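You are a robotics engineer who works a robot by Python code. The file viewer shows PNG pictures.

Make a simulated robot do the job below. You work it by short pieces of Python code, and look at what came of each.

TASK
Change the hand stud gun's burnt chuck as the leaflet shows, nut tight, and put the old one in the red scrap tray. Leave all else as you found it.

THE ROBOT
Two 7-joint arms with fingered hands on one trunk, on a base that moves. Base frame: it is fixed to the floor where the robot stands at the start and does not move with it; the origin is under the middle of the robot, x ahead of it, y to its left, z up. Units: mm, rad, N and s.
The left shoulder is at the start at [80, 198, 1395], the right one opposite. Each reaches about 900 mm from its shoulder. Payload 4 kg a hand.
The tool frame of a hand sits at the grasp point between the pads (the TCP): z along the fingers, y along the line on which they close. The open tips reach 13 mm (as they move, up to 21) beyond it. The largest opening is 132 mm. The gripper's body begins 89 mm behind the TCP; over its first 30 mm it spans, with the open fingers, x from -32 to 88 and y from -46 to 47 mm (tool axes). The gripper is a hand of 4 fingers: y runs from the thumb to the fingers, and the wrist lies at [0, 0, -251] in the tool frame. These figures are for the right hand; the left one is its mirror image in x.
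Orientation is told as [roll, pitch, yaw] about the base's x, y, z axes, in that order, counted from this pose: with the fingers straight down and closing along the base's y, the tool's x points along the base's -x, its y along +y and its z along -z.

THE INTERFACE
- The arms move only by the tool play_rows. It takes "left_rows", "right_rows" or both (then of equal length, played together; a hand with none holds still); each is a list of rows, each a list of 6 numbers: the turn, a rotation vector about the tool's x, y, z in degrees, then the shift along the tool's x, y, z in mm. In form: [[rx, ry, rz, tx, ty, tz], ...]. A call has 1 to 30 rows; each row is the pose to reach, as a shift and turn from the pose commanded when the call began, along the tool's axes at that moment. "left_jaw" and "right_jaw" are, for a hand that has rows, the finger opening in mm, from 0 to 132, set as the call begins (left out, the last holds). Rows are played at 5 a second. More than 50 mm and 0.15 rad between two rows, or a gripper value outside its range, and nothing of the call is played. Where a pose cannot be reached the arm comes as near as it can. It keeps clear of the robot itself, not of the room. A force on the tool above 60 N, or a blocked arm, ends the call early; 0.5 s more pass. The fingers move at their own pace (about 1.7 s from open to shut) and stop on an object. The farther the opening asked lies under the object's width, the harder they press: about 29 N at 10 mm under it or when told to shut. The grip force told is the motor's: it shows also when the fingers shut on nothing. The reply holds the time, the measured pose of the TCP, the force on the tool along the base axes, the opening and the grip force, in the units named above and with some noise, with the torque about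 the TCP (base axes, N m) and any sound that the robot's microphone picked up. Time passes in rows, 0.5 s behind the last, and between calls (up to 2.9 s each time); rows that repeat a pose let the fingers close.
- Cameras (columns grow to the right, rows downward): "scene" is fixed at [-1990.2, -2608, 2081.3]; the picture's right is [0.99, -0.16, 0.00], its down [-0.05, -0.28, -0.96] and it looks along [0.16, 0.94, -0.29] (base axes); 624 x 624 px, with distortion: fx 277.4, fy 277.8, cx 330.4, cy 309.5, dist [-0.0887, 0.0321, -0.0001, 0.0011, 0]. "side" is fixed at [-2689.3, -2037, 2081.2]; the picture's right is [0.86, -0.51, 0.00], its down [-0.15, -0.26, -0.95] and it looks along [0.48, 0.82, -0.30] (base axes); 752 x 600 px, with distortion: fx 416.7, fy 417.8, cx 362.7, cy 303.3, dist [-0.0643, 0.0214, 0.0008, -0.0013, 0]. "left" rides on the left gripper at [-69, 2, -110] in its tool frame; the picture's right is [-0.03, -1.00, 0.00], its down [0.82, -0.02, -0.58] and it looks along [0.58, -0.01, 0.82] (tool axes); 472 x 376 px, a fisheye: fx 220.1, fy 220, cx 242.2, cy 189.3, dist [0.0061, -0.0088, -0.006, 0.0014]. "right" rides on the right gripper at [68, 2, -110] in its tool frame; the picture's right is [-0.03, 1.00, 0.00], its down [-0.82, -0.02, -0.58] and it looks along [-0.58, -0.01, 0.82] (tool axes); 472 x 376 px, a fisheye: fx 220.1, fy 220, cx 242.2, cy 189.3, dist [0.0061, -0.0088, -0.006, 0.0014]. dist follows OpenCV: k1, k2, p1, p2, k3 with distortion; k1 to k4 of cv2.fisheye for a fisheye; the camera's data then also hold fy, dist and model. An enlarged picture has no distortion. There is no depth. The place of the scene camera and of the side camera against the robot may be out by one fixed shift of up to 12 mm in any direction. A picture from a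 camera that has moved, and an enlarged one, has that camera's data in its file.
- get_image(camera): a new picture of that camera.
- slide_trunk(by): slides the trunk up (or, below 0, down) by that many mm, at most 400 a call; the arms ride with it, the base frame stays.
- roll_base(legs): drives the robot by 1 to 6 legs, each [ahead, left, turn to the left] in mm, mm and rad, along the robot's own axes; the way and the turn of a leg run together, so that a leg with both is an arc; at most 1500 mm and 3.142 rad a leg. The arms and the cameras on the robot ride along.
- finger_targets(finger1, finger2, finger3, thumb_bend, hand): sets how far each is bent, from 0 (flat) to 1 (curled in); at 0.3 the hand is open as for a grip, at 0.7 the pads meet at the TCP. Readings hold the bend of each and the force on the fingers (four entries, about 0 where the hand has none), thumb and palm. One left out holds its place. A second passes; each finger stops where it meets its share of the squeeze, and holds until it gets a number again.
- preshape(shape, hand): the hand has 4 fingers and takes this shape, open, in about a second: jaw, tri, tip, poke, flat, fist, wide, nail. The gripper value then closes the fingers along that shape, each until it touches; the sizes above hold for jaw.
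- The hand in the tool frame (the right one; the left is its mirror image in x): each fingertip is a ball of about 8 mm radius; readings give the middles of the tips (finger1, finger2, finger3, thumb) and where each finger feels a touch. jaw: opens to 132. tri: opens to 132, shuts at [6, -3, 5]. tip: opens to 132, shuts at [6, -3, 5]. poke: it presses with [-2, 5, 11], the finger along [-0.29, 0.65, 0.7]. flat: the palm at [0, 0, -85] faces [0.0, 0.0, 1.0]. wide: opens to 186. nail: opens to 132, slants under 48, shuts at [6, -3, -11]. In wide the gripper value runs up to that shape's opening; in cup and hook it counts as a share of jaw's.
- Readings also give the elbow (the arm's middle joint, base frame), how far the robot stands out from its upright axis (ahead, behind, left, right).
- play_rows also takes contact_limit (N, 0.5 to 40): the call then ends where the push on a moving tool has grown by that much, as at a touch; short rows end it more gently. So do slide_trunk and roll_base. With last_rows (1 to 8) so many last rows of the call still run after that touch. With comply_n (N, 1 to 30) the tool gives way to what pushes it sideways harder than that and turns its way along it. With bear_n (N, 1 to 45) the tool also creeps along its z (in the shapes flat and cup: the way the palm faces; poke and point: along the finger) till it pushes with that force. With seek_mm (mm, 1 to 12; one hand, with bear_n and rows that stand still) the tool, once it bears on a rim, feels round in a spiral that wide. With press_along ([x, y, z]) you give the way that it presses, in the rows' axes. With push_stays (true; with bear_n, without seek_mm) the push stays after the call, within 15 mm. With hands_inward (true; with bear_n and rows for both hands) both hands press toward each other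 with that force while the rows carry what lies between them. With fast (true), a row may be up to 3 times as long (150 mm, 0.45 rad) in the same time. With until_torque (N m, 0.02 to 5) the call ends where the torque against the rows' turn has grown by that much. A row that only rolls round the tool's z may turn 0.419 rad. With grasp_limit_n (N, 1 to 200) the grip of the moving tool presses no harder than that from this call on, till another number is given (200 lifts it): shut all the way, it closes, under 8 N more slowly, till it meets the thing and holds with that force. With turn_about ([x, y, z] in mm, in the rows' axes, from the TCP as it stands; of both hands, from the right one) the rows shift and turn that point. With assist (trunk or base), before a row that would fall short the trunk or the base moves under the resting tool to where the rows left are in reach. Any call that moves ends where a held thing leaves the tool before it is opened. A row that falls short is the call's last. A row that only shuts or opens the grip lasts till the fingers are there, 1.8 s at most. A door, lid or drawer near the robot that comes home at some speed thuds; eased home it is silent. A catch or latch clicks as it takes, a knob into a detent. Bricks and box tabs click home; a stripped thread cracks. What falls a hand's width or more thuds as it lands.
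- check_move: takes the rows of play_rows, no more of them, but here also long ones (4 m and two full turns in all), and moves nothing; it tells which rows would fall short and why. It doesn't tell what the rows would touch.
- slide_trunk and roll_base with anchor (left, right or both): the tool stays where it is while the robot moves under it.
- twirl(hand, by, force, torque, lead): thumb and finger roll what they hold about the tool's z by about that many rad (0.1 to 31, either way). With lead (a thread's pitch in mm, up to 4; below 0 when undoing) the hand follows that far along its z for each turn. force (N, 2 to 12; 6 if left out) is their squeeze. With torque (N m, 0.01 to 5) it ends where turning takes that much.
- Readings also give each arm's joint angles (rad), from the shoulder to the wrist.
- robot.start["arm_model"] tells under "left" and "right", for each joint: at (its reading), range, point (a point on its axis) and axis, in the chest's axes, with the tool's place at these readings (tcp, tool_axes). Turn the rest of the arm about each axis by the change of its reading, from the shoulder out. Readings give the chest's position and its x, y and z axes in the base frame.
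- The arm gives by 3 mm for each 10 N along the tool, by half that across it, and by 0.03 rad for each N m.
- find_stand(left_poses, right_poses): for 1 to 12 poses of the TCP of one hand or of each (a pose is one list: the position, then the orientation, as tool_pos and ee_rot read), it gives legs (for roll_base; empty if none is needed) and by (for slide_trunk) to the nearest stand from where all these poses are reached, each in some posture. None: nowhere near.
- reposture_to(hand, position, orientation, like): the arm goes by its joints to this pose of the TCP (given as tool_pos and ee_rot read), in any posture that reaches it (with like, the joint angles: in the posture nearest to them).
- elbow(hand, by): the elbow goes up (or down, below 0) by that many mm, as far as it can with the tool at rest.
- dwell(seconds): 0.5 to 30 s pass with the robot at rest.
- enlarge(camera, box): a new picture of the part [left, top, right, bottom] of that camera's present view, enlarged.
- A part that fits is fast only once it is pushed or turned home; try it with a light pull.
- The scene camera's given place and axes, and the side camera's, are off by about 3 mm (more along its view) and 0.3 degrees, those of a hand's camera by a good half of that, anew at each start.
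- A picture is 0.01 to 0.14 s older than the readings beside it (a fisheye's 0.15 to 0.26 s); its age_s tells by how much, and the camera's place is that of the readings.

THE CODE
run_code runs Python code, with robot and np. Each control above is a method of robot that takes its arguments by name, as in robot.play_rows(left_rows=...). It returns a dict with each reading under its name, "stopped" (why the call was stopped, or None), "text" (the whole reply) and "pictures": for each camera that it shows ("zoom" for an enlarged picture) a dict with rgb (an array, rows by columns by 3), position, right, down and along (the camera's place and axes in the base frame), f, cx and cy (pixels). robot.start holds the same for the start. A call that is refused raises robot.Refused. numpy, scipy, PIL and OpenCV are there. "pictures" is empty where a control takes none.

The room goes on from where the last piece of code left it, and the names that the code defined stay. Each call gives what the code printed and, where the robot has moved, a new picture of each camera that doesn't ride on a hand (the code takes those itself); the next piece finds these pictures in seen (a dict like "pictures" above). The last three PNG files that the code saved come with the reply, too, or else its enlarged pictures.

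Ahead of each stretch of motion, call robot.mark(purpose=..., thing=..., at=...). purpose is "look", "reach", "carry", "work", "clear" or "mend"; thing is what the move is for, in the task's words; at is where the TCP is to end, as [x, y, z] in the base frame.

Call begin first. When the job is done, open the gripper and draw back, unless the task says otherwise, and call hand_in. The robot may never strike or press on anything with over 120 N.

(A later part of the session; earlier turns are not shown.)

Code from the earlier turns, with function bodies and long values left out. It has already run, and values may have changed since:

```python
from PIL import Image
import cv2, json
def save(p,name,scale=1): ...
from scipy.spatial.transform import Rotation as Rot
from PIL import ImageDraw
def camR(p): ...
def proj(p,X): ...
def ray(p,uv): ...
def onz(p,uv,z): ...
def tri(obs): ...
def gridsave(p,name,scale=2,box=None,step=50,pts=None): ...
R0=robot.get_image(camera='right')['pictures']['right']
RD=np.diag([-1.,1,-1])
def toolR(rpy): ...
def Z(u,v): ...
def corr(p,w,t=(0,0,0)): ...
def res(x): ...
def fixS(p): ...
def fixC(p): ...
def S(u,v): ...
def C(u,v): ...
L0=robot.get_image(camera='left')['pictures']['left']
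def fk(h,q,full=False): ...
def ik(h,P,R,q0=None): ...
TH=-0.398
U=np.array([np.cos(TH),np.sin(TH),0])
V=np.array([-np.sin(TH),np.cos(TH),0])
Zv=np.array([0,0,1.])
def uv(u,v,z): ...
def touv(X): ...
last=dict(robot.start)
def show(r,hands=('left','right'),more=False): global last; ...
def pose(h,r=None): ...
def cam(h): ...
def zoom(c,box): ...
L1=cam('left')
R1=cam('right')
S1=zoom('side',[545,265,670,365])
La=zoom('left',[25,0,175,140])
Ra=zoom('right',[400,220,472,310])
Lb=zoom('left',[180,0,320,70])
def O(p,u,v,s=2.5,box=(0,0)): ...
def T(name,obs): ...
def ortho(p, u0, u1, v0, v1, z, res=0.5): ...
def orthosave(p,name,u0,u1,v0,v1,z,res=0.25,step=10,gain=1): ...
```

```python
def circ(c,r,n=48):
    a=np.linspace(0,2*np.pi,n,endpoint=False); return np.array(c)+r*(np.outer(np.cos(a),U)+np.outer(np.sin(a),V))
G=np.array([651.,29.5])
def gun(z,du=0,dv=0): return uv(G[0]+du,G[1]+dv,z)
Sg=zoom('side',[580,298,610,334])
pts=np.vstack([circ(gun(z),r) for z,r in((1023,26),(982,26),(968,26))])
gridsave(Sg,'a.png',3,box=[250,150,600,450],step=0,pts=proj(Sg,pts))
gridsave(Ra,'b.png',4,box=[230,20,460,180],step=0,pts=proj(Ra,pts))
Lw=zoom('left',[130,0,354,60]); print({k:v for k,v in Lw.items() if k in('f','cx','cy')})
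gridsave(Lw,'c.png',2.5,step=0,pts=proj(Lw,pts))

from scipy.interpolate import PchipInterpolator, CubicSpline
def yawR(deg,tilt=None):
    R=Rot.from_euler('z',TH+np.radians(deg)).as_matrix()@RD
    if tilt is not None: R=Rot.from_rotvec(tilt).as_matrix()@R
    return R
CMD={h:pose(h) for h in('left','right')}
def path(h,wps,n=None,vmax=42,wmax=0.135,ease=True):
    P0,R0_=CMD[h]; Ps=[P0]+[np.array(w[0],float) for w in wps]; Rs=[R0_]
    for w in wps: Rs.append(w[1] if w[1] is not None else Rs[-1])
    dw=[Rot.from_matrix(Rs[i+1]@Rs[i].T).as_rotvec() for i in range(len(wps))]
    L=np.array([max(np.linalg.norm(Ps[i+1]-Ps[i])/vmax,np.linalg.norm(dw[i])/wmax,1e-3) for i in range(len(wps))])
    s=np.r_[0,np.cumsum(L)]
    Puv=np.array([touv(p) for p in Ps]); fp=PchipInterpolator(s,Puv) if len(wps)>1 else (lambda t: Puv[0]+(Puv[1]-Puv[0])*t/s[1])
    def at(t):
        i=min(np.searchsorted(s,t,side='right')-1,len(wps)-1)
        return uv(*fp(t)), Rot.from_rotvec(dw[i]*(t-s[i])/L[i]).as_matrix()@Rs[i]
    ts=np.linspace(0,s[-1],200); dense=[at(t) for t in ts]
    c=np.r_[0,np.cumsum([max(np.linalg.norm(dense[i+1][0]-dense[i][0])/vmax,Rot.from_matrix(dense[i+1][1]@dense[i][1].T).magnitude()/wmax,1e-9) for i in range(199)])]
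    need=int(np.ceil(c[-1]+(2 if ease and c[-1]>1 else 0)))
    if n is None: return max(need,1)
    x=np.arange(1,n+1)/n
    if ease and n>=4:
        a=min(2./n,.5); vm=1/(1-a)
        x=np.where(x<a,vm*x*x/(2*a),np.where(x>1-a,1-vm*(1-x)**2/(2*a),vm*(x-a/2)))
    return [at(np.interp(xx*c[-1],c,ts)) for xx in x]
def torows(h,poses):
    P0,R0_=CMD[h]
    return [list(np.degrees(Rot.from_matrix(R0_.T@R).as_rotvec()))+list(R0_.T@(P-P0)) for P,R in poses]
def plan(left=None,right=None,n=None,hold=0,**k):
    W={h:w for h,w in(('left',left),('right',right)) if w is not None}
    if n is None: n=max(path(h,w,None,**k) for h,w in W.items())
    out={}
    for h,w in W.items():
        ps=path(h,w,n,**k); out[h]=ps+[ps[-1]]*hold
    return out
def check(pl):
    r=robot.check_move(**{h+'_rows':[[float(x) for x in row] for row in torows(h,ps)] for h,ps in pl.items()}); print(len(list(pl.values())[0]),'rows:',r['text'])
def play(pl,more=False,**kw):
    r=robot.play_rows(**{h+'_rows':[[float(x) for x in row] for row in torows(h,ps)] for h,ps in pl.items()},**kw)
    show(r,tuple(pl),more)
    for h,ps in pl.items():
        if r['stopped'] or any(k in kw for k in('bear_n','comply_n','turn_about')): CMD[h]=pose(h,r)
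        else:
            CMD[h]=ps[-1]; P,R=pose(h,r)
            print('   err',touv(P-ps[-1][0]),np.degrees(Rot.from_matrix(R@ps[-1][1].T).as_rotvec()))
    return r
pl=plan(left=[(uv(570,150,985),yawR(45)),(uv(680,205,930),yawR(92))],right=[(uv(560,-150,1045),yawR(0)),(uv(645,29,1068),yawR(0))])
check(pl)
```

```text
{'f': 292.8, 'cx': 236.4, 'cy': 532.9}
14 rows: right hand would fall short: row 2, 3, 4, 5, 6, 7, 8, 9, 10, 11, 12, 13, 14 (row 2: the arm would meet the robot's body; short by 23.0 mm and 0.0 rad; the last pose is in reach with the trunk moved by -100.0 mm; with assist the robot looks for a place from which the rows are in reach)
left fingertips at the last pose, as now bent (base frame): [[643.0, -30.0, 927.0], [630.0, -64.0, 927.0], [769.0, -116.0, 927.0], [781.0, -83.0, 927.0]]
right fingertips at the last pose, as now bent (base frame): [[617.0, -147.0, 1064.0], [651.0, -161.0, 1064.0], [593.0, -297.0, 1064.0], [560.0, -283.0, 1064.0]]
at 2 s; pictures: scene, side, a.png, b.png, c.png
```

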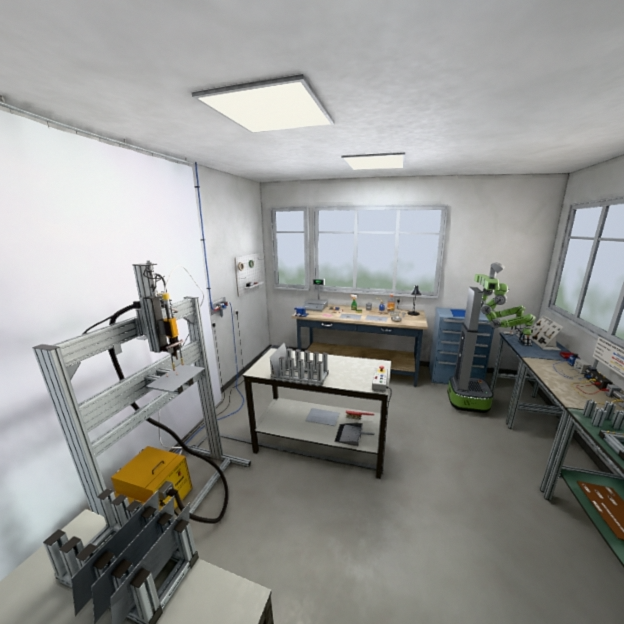

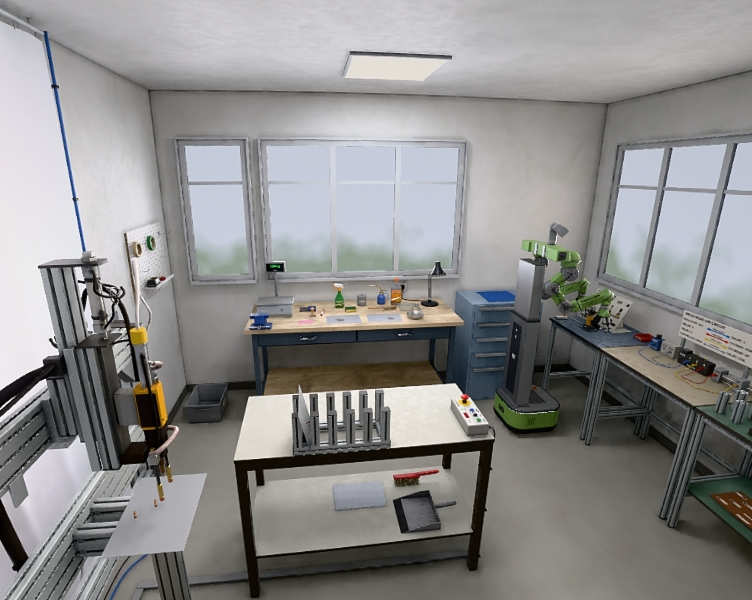

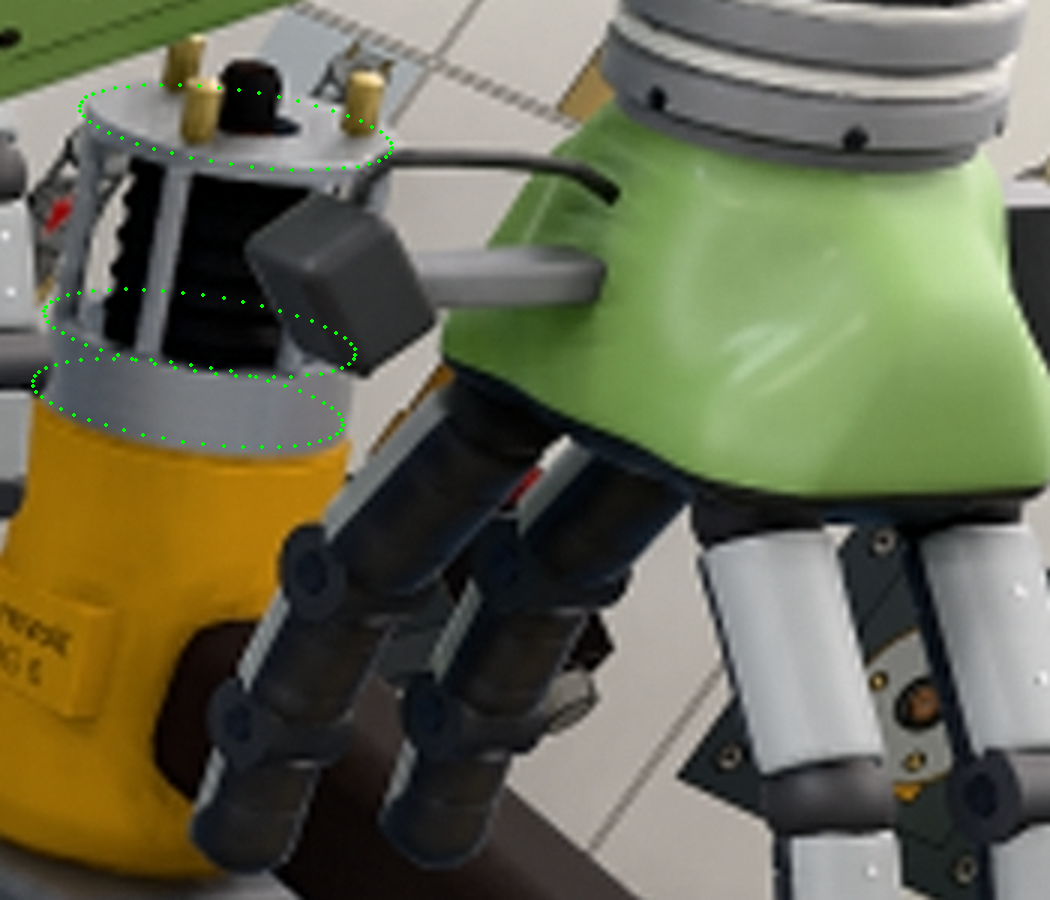

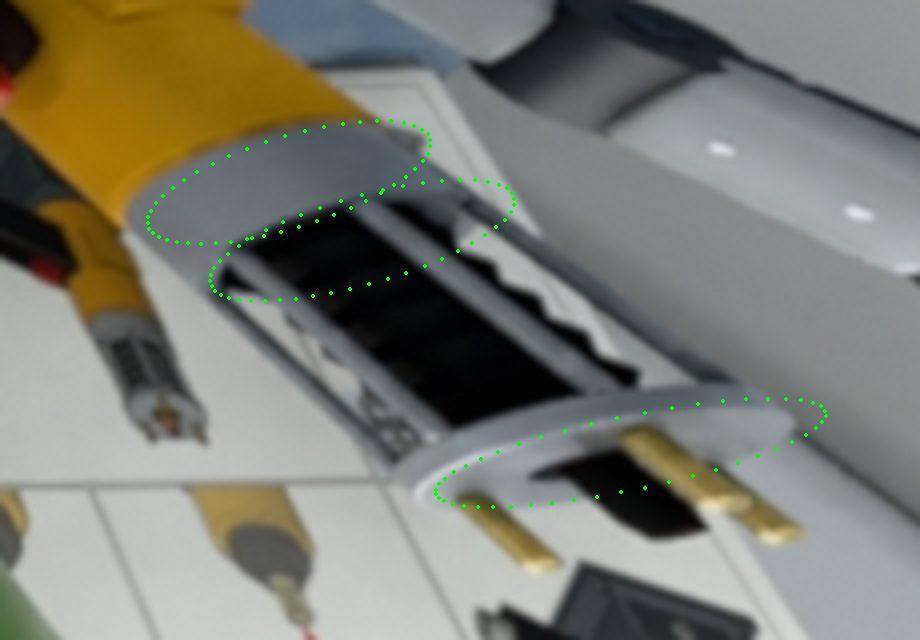

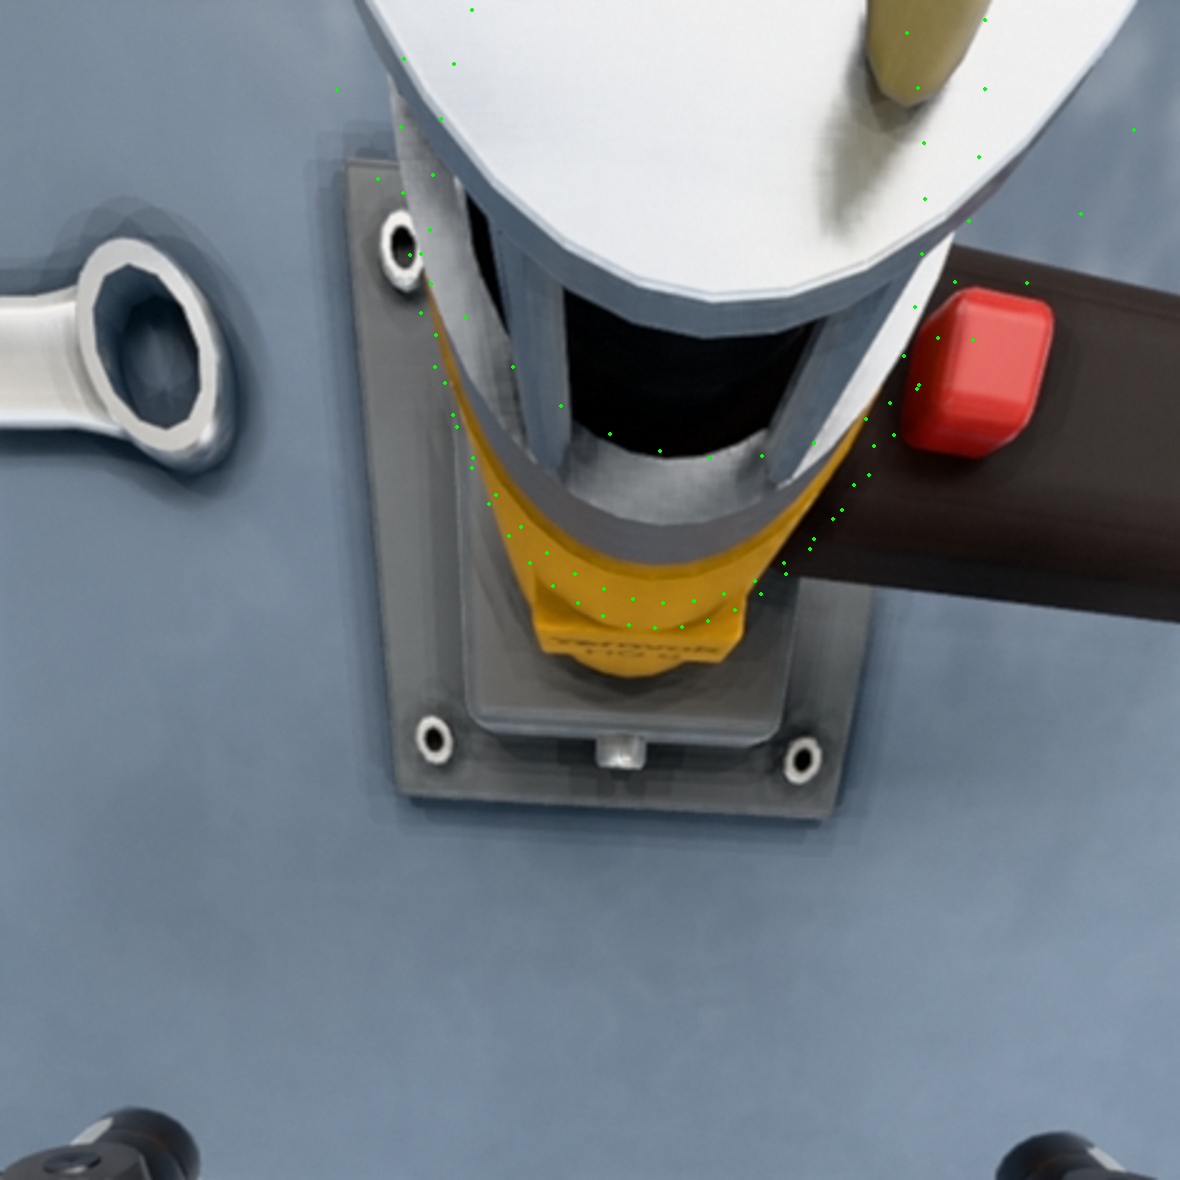

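```python
G=np.array([656.,30.])
for wps in ([(uv(640,-200,990),yawR(0)),(uv(650,-100,1055),yawR(0)),(uv(650,30,1068),yawR(0))],
            [(uv(640,-250,980),yawR(0))],
            [(uv(580,-150,985),yawR(0)),(uv(560,30,985),yawR(0))],
            [(uv(700,-250,980),yawR(0)),(uv(700,-150,1060),yawR(0)),(uv(656,30,1068),yawR(0))]):
    pl=plan(left=[(uv(570,150,985),yawR(45)),(uv(680,205,930),yawR(92))],right=wps)
    check(pl)
```

```text
14 rows: every row is in reach
left fingertips at the last pose, as now bent (base frame): [[643.0, -30.0, 927.0], [630.0, -64.0, 927.0], [769.0, -116.0, 927.0], [781.0, -83.0, 927.0]]
right fingertips at the last pose, as now bent (base frame): [[622.0, -148.0, 1064.0], [656.0, -162.0, 1064.0], [598.0, -298.0, 1064.0], [565.0, -284.0, 1064.0]]
14 rows: every row is in reach
left fingertips at the last pose, as now bent (base frame): [[643.0, -30.0, 927.0], [630.0, -64.0, 927.0], [769.0, -116.0, 927.0], [781.0, -83.0, 927.0]]
right fingertips at the last pose, as now bent (base frame): [[505.0, -402.0, 976.0], [538.0, -416.0, 977.0], [481.0, -553.0, 977.0], [448.0, -539.0, 977.0]]
14 rows: every row is in reach
left fingertips at the last pose, as now bent (base frame): [[643.0, -30.0, 927.0], [630.0, -64.0, 927.0], [769.0, -116.0, 927.0], [781.0, -83.0, 927.0]]
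right fingertips at the last pose, as now bent (base frame): [[540.0, -113.0, 981.0], [573.0, -127.0, 981.0], [516.0, -264.0, 981.0], [482.0, -250.0, 981.0]]
15 rows: every row is in reach
left fingertips at the last pose, as now bent (base frame): [[643.0, -30.0, 927.0], [630.0, -64.0, 927.0], [769.0, -116.0, 927.0], [781.0, -83.0, 927.0]]
right fingertips at the last pose, as now bent (base frame): [[628.0, -150.0, 1064.0], [661.0, -164.0, 1064.0], [604.0, -300.0, 1065.0], [571.0, -287.0, 1064.0]]
at 2 s; pictures: scene, side
```

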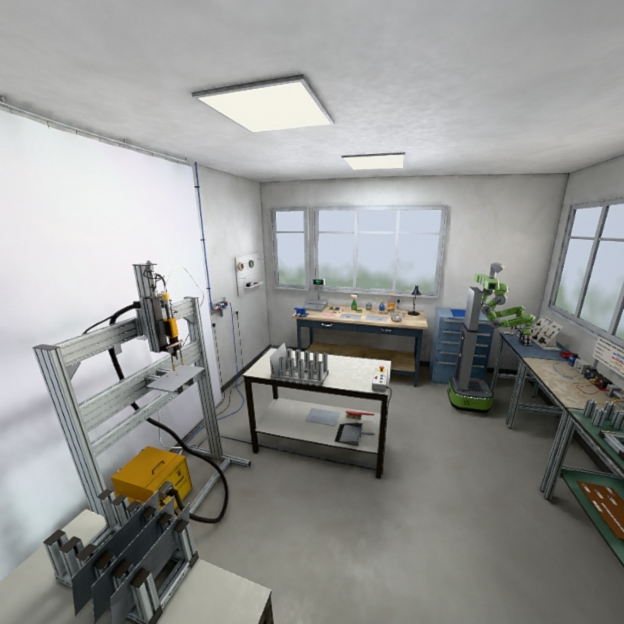

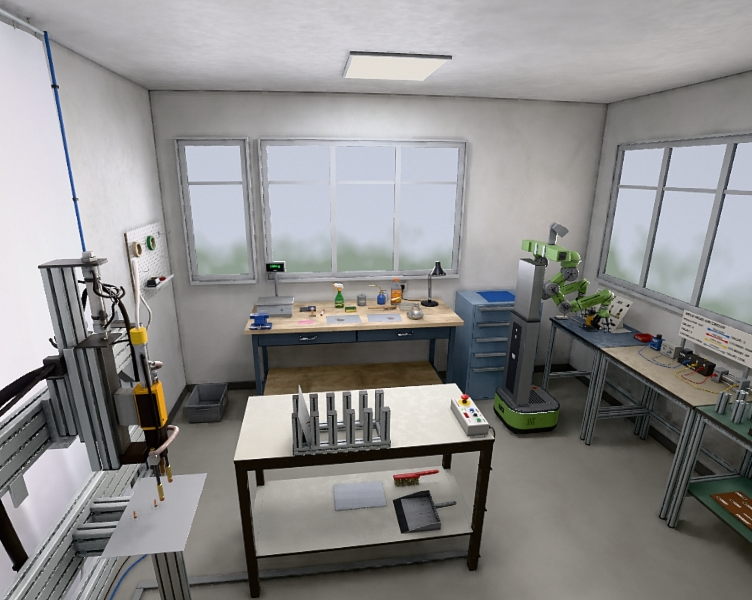

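```python
robot.mark(purpose='reach',thing='cage on the stud gun nose',at=list(uv(652,30,1070)))
pl=plan(left=[(uv(580,160,985),yawR(45)),(uv(680,200,930),yawR(92))],right=[(uv(635,-205,995),yawR(0)),(uv(650,-100,1058),yawR(0)),(uv(652,30,1070),yawR(0))],n=16)
check(pl)
r=play(pl,more=True,left_jaw=44,right_jaw=84)
L2=cam('left'); R2=cam('right')
for h,p in(('left',L2),('right',R2)):
    P,R=pose(h); print(R.T@(p['position']-P), R.T@p['along']*100,R.T@p['right']*100)
gridsave(L2,'a.png',2); gridsave(R2,'b.png',2)
```

```text
16 rows: every row is in reach
left fingertips at the last pose, as now bent (base frame): [[641.0, -35.0, 927.0], [628.0, -68.0, 927.0], [767.0, -121.0, 927.0], [780.0, -87.0, 927.0]]
right fingertips at the last pose, as now bent (base frame): [[624.0, -149.0, 1066.0], [657.0, -162.0, 1066.0], [600.0, -299.0, 1066.0], [567.0, -285.0, 1066.0]]
t 6.8 stopped: None
left pos [703.1, -78.3, 931.2] uv [678.49 200.32 931.2 ] rot [-0.006, 0.002, 1.202] F [0.0, 0.7, 0.2] M [-0.03, -0.01, -0.01] open 44.4 grip 0.1
   q [-0.016, 0.204, 0.316, 1.421, 2.15, 2.51, -0.949] tips [[-17.8, 30.2, 5.4], [18.4, 30.3, 5.3], [18.3, -29.6, 4.9], [-18.5, -30.2, 5.0]] ff [0.0, 0.1, 0.0, 0.0, 0.1, 0.0] bend [0.57, 0.57, 0.57, 0.56]
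right pos [610.4, -224.7, 1069.9] uv [ 649.78   29.44 1069.9 ] rot [-0.001, -0.002, -0.394] F [-0.1, -1.1, -0.8] M [0.01, 0.04, 0.0] open 82.8 grip 0.1
   q [-0.478, 0.093, 1.133, 0.843, 1.824, 2.88, 0.735] tips [[18.3, 50.1, 5.1], [-17.8, 50.4, 4.8], [-18.2, -50.3, 4.8], [17.8, -49.7, 6.1]] ff [0.1, 0.0, 0.1, 0.1, 0.1, 0.0] bend [0.45, 0.45, 0.45, 0.46]
   err [-1.51  0.32  1.2 ] [-0.23 -0.28 -0.33]
   err [-2.22 -0.56 -0.1 ] [-0.1  -0.08  0.23]
[ -67.58    2.81 -110.55] [57.73 -1.46 81.65] [ -2.6  -99.97   0.05]
[  68.58    2.05 -109.24] [-57.73  -1.67  81.64] [-2.68 99.97  0.16]
at 7 s; pictures: scene, side, a.png, b.png
```

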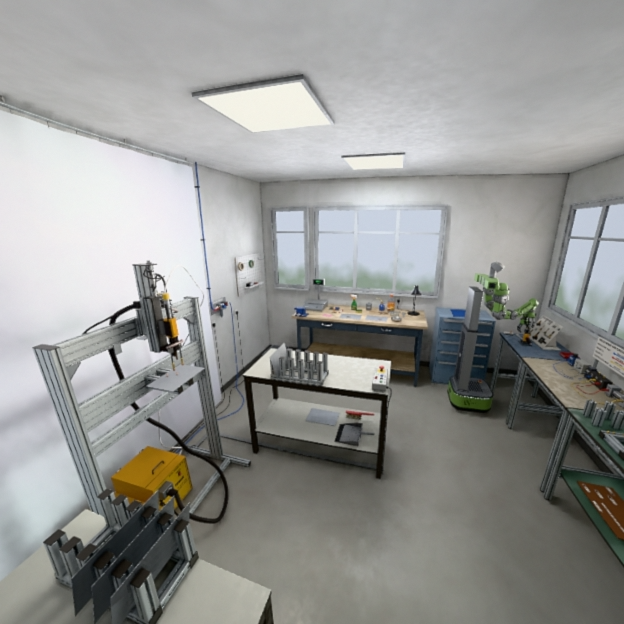

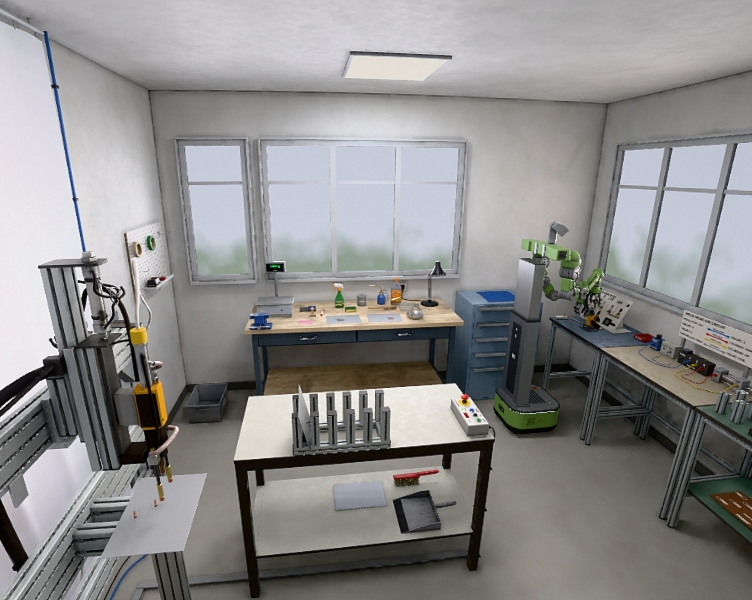

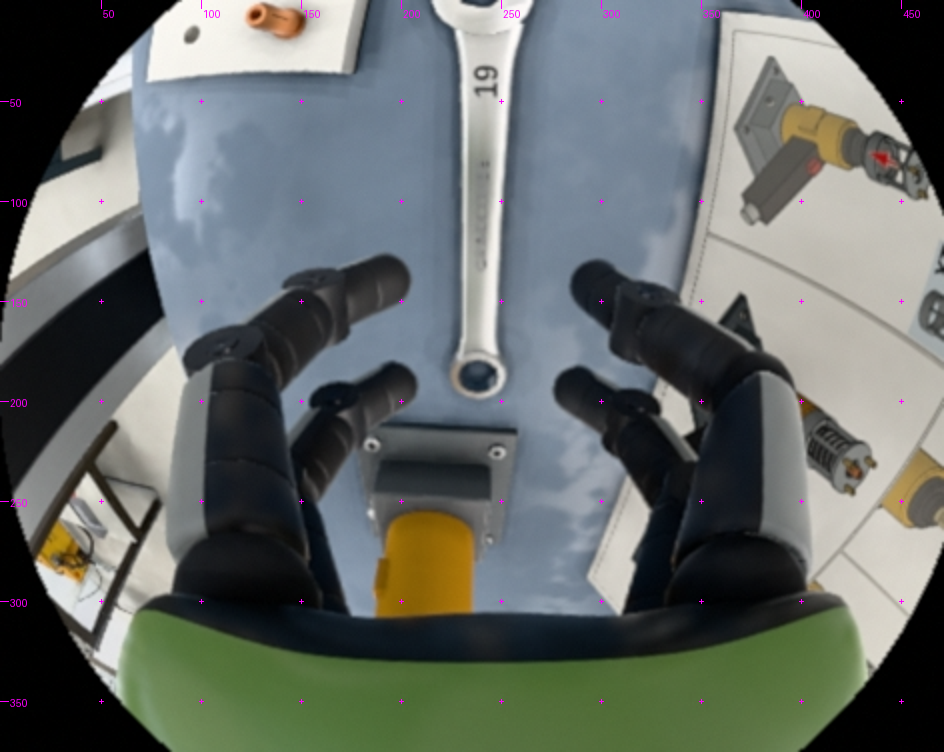

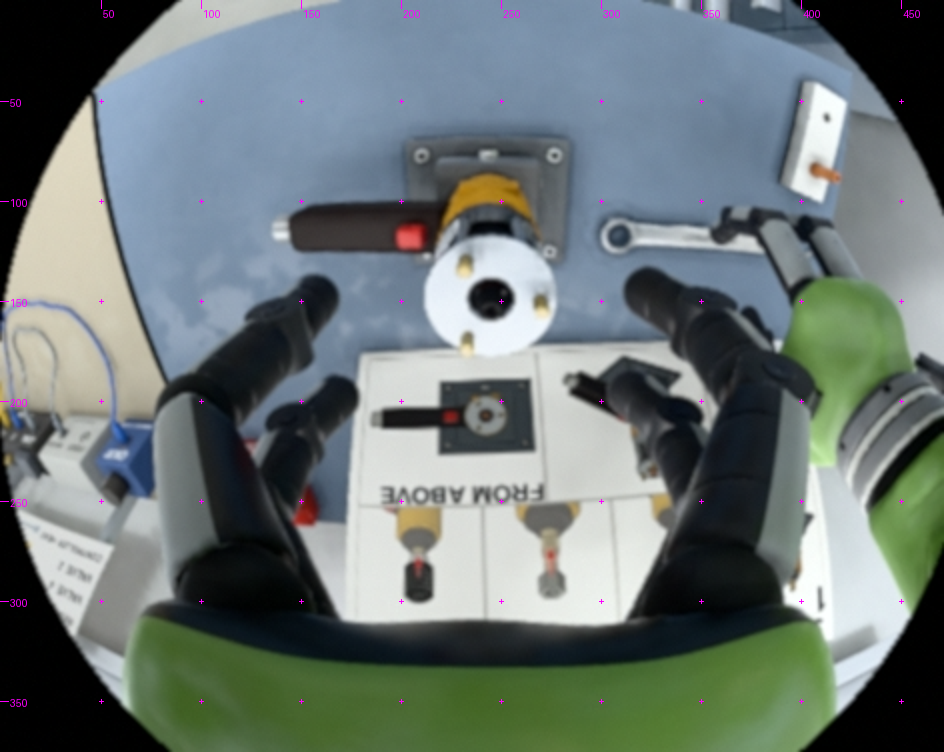

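```python
Rc=zoom('right',[195,62,295,182]); gridsave(Rc,'a.png',2.5)
Rl=zoom('right',[175,170,345,305]); Image.fromarray(Rl['rgb'][::-1,::-1]).resize((1180,1180),Image.BICUBIC).save('b.png')
Ll=zoom('left',[355,20,472,260]); Image.fromarray(np.rot90(Ll['rgb']).copy()).resize((1180,1180),Image.BICUBIC).save('c.png')
```

```text
at 7 s; pictures: a.png, b.png, c.png
```

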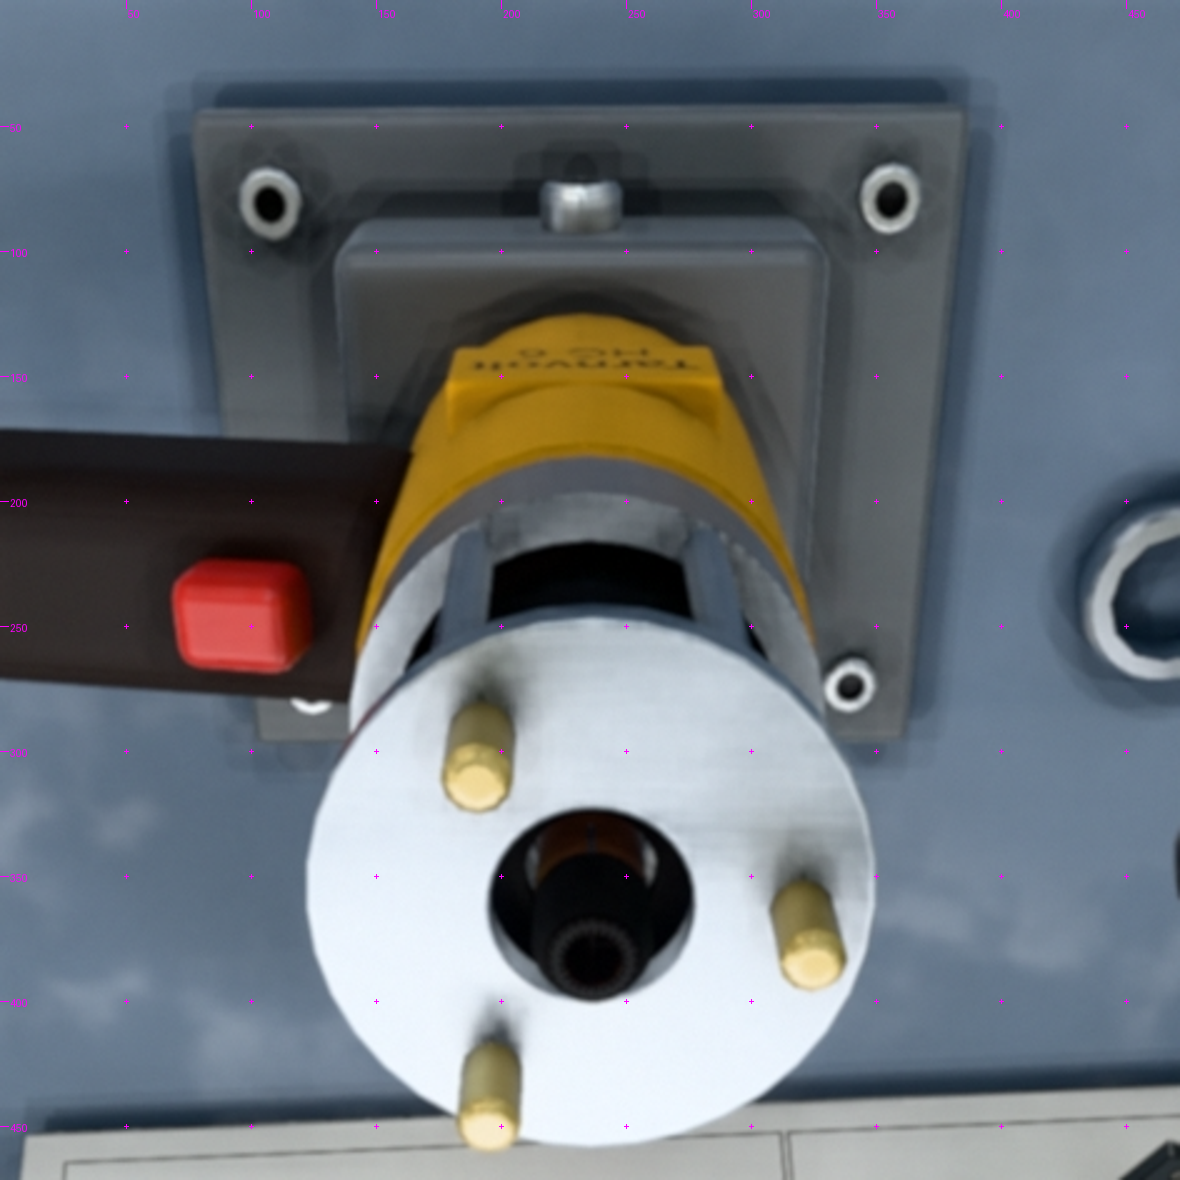

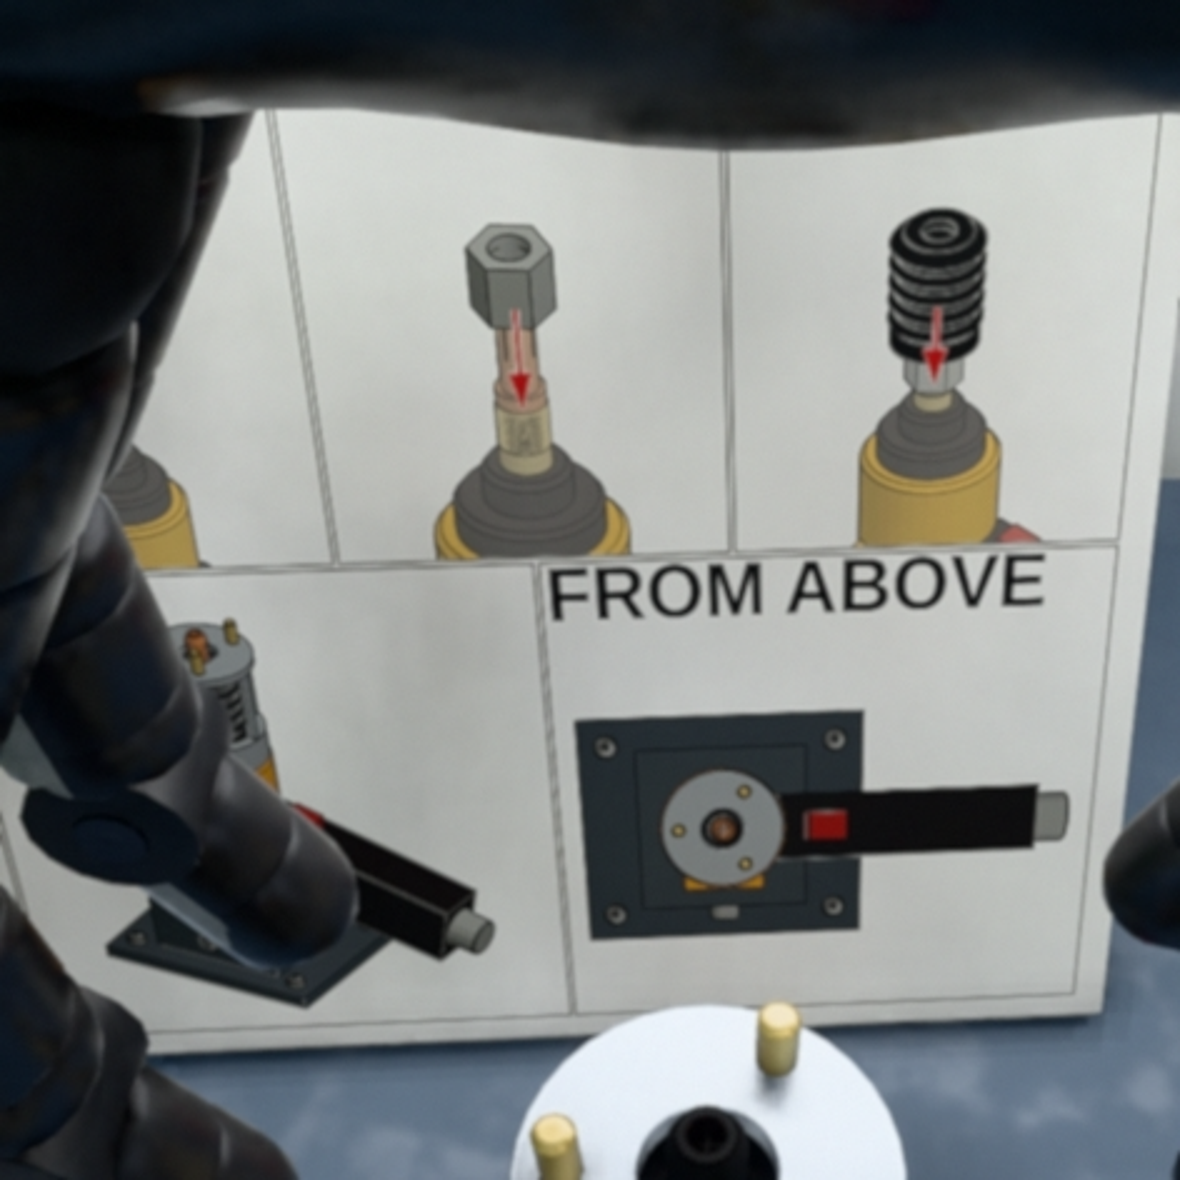

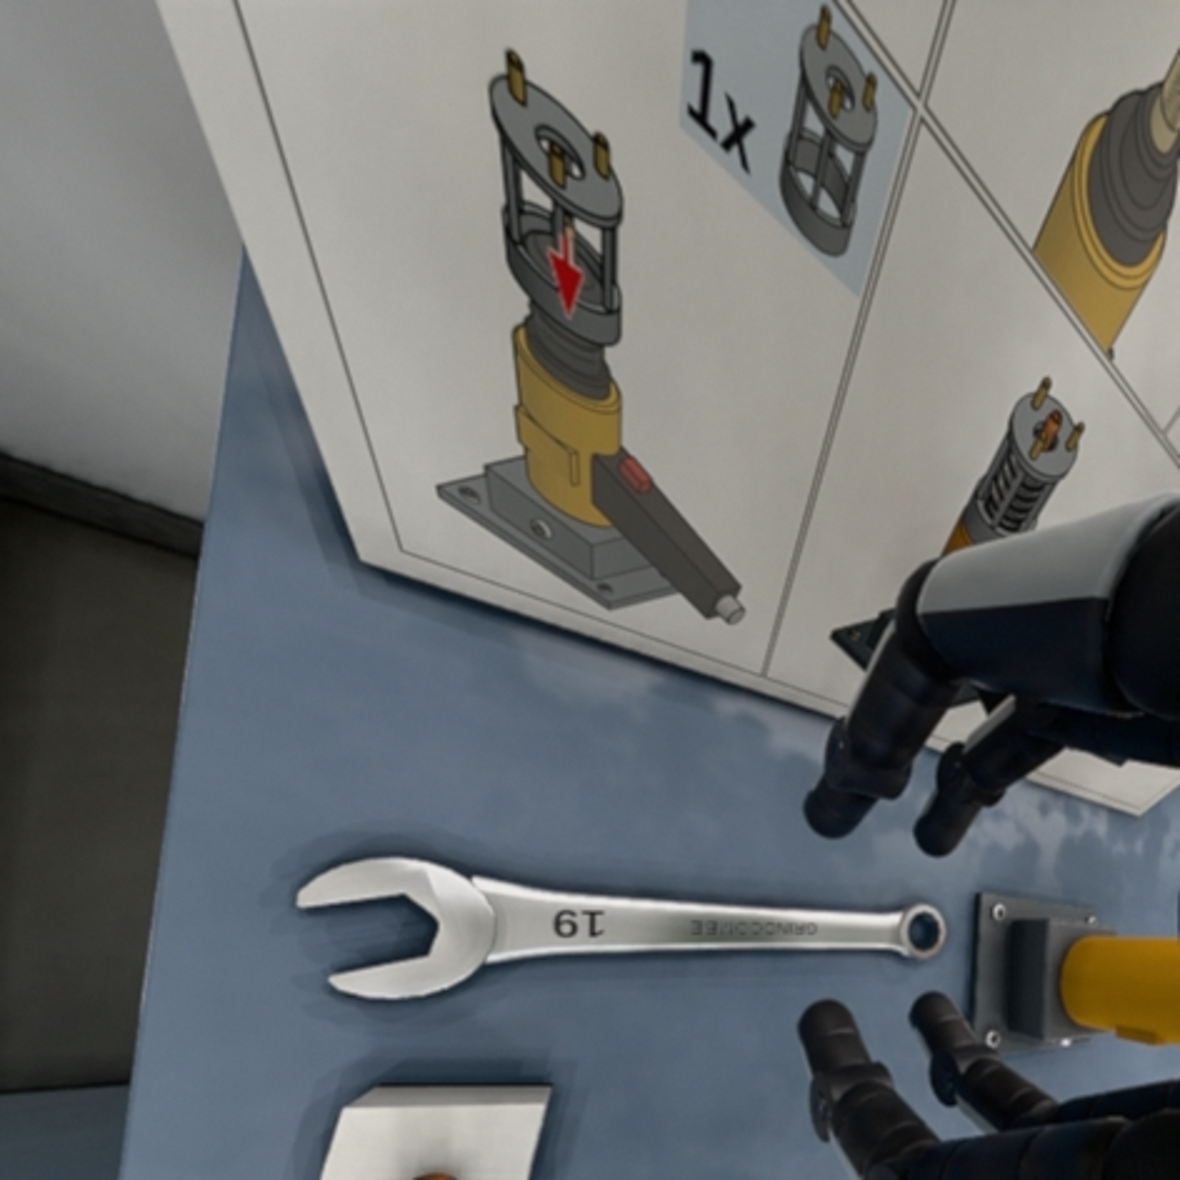

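```python
Ld=zoom('left',[170,165,275,290]); gridsave(Ld,'a.png',2.5)
Le=zoom('left',[185,0,295,70]); gridsave(Le,'b.png',2.5)
Lf=zoom('left',[70,0,185,45]); gridsave(Lf,'c.png',2.5)
```

```text
at 7 s; pictures: a.png, b.png, c.png
```

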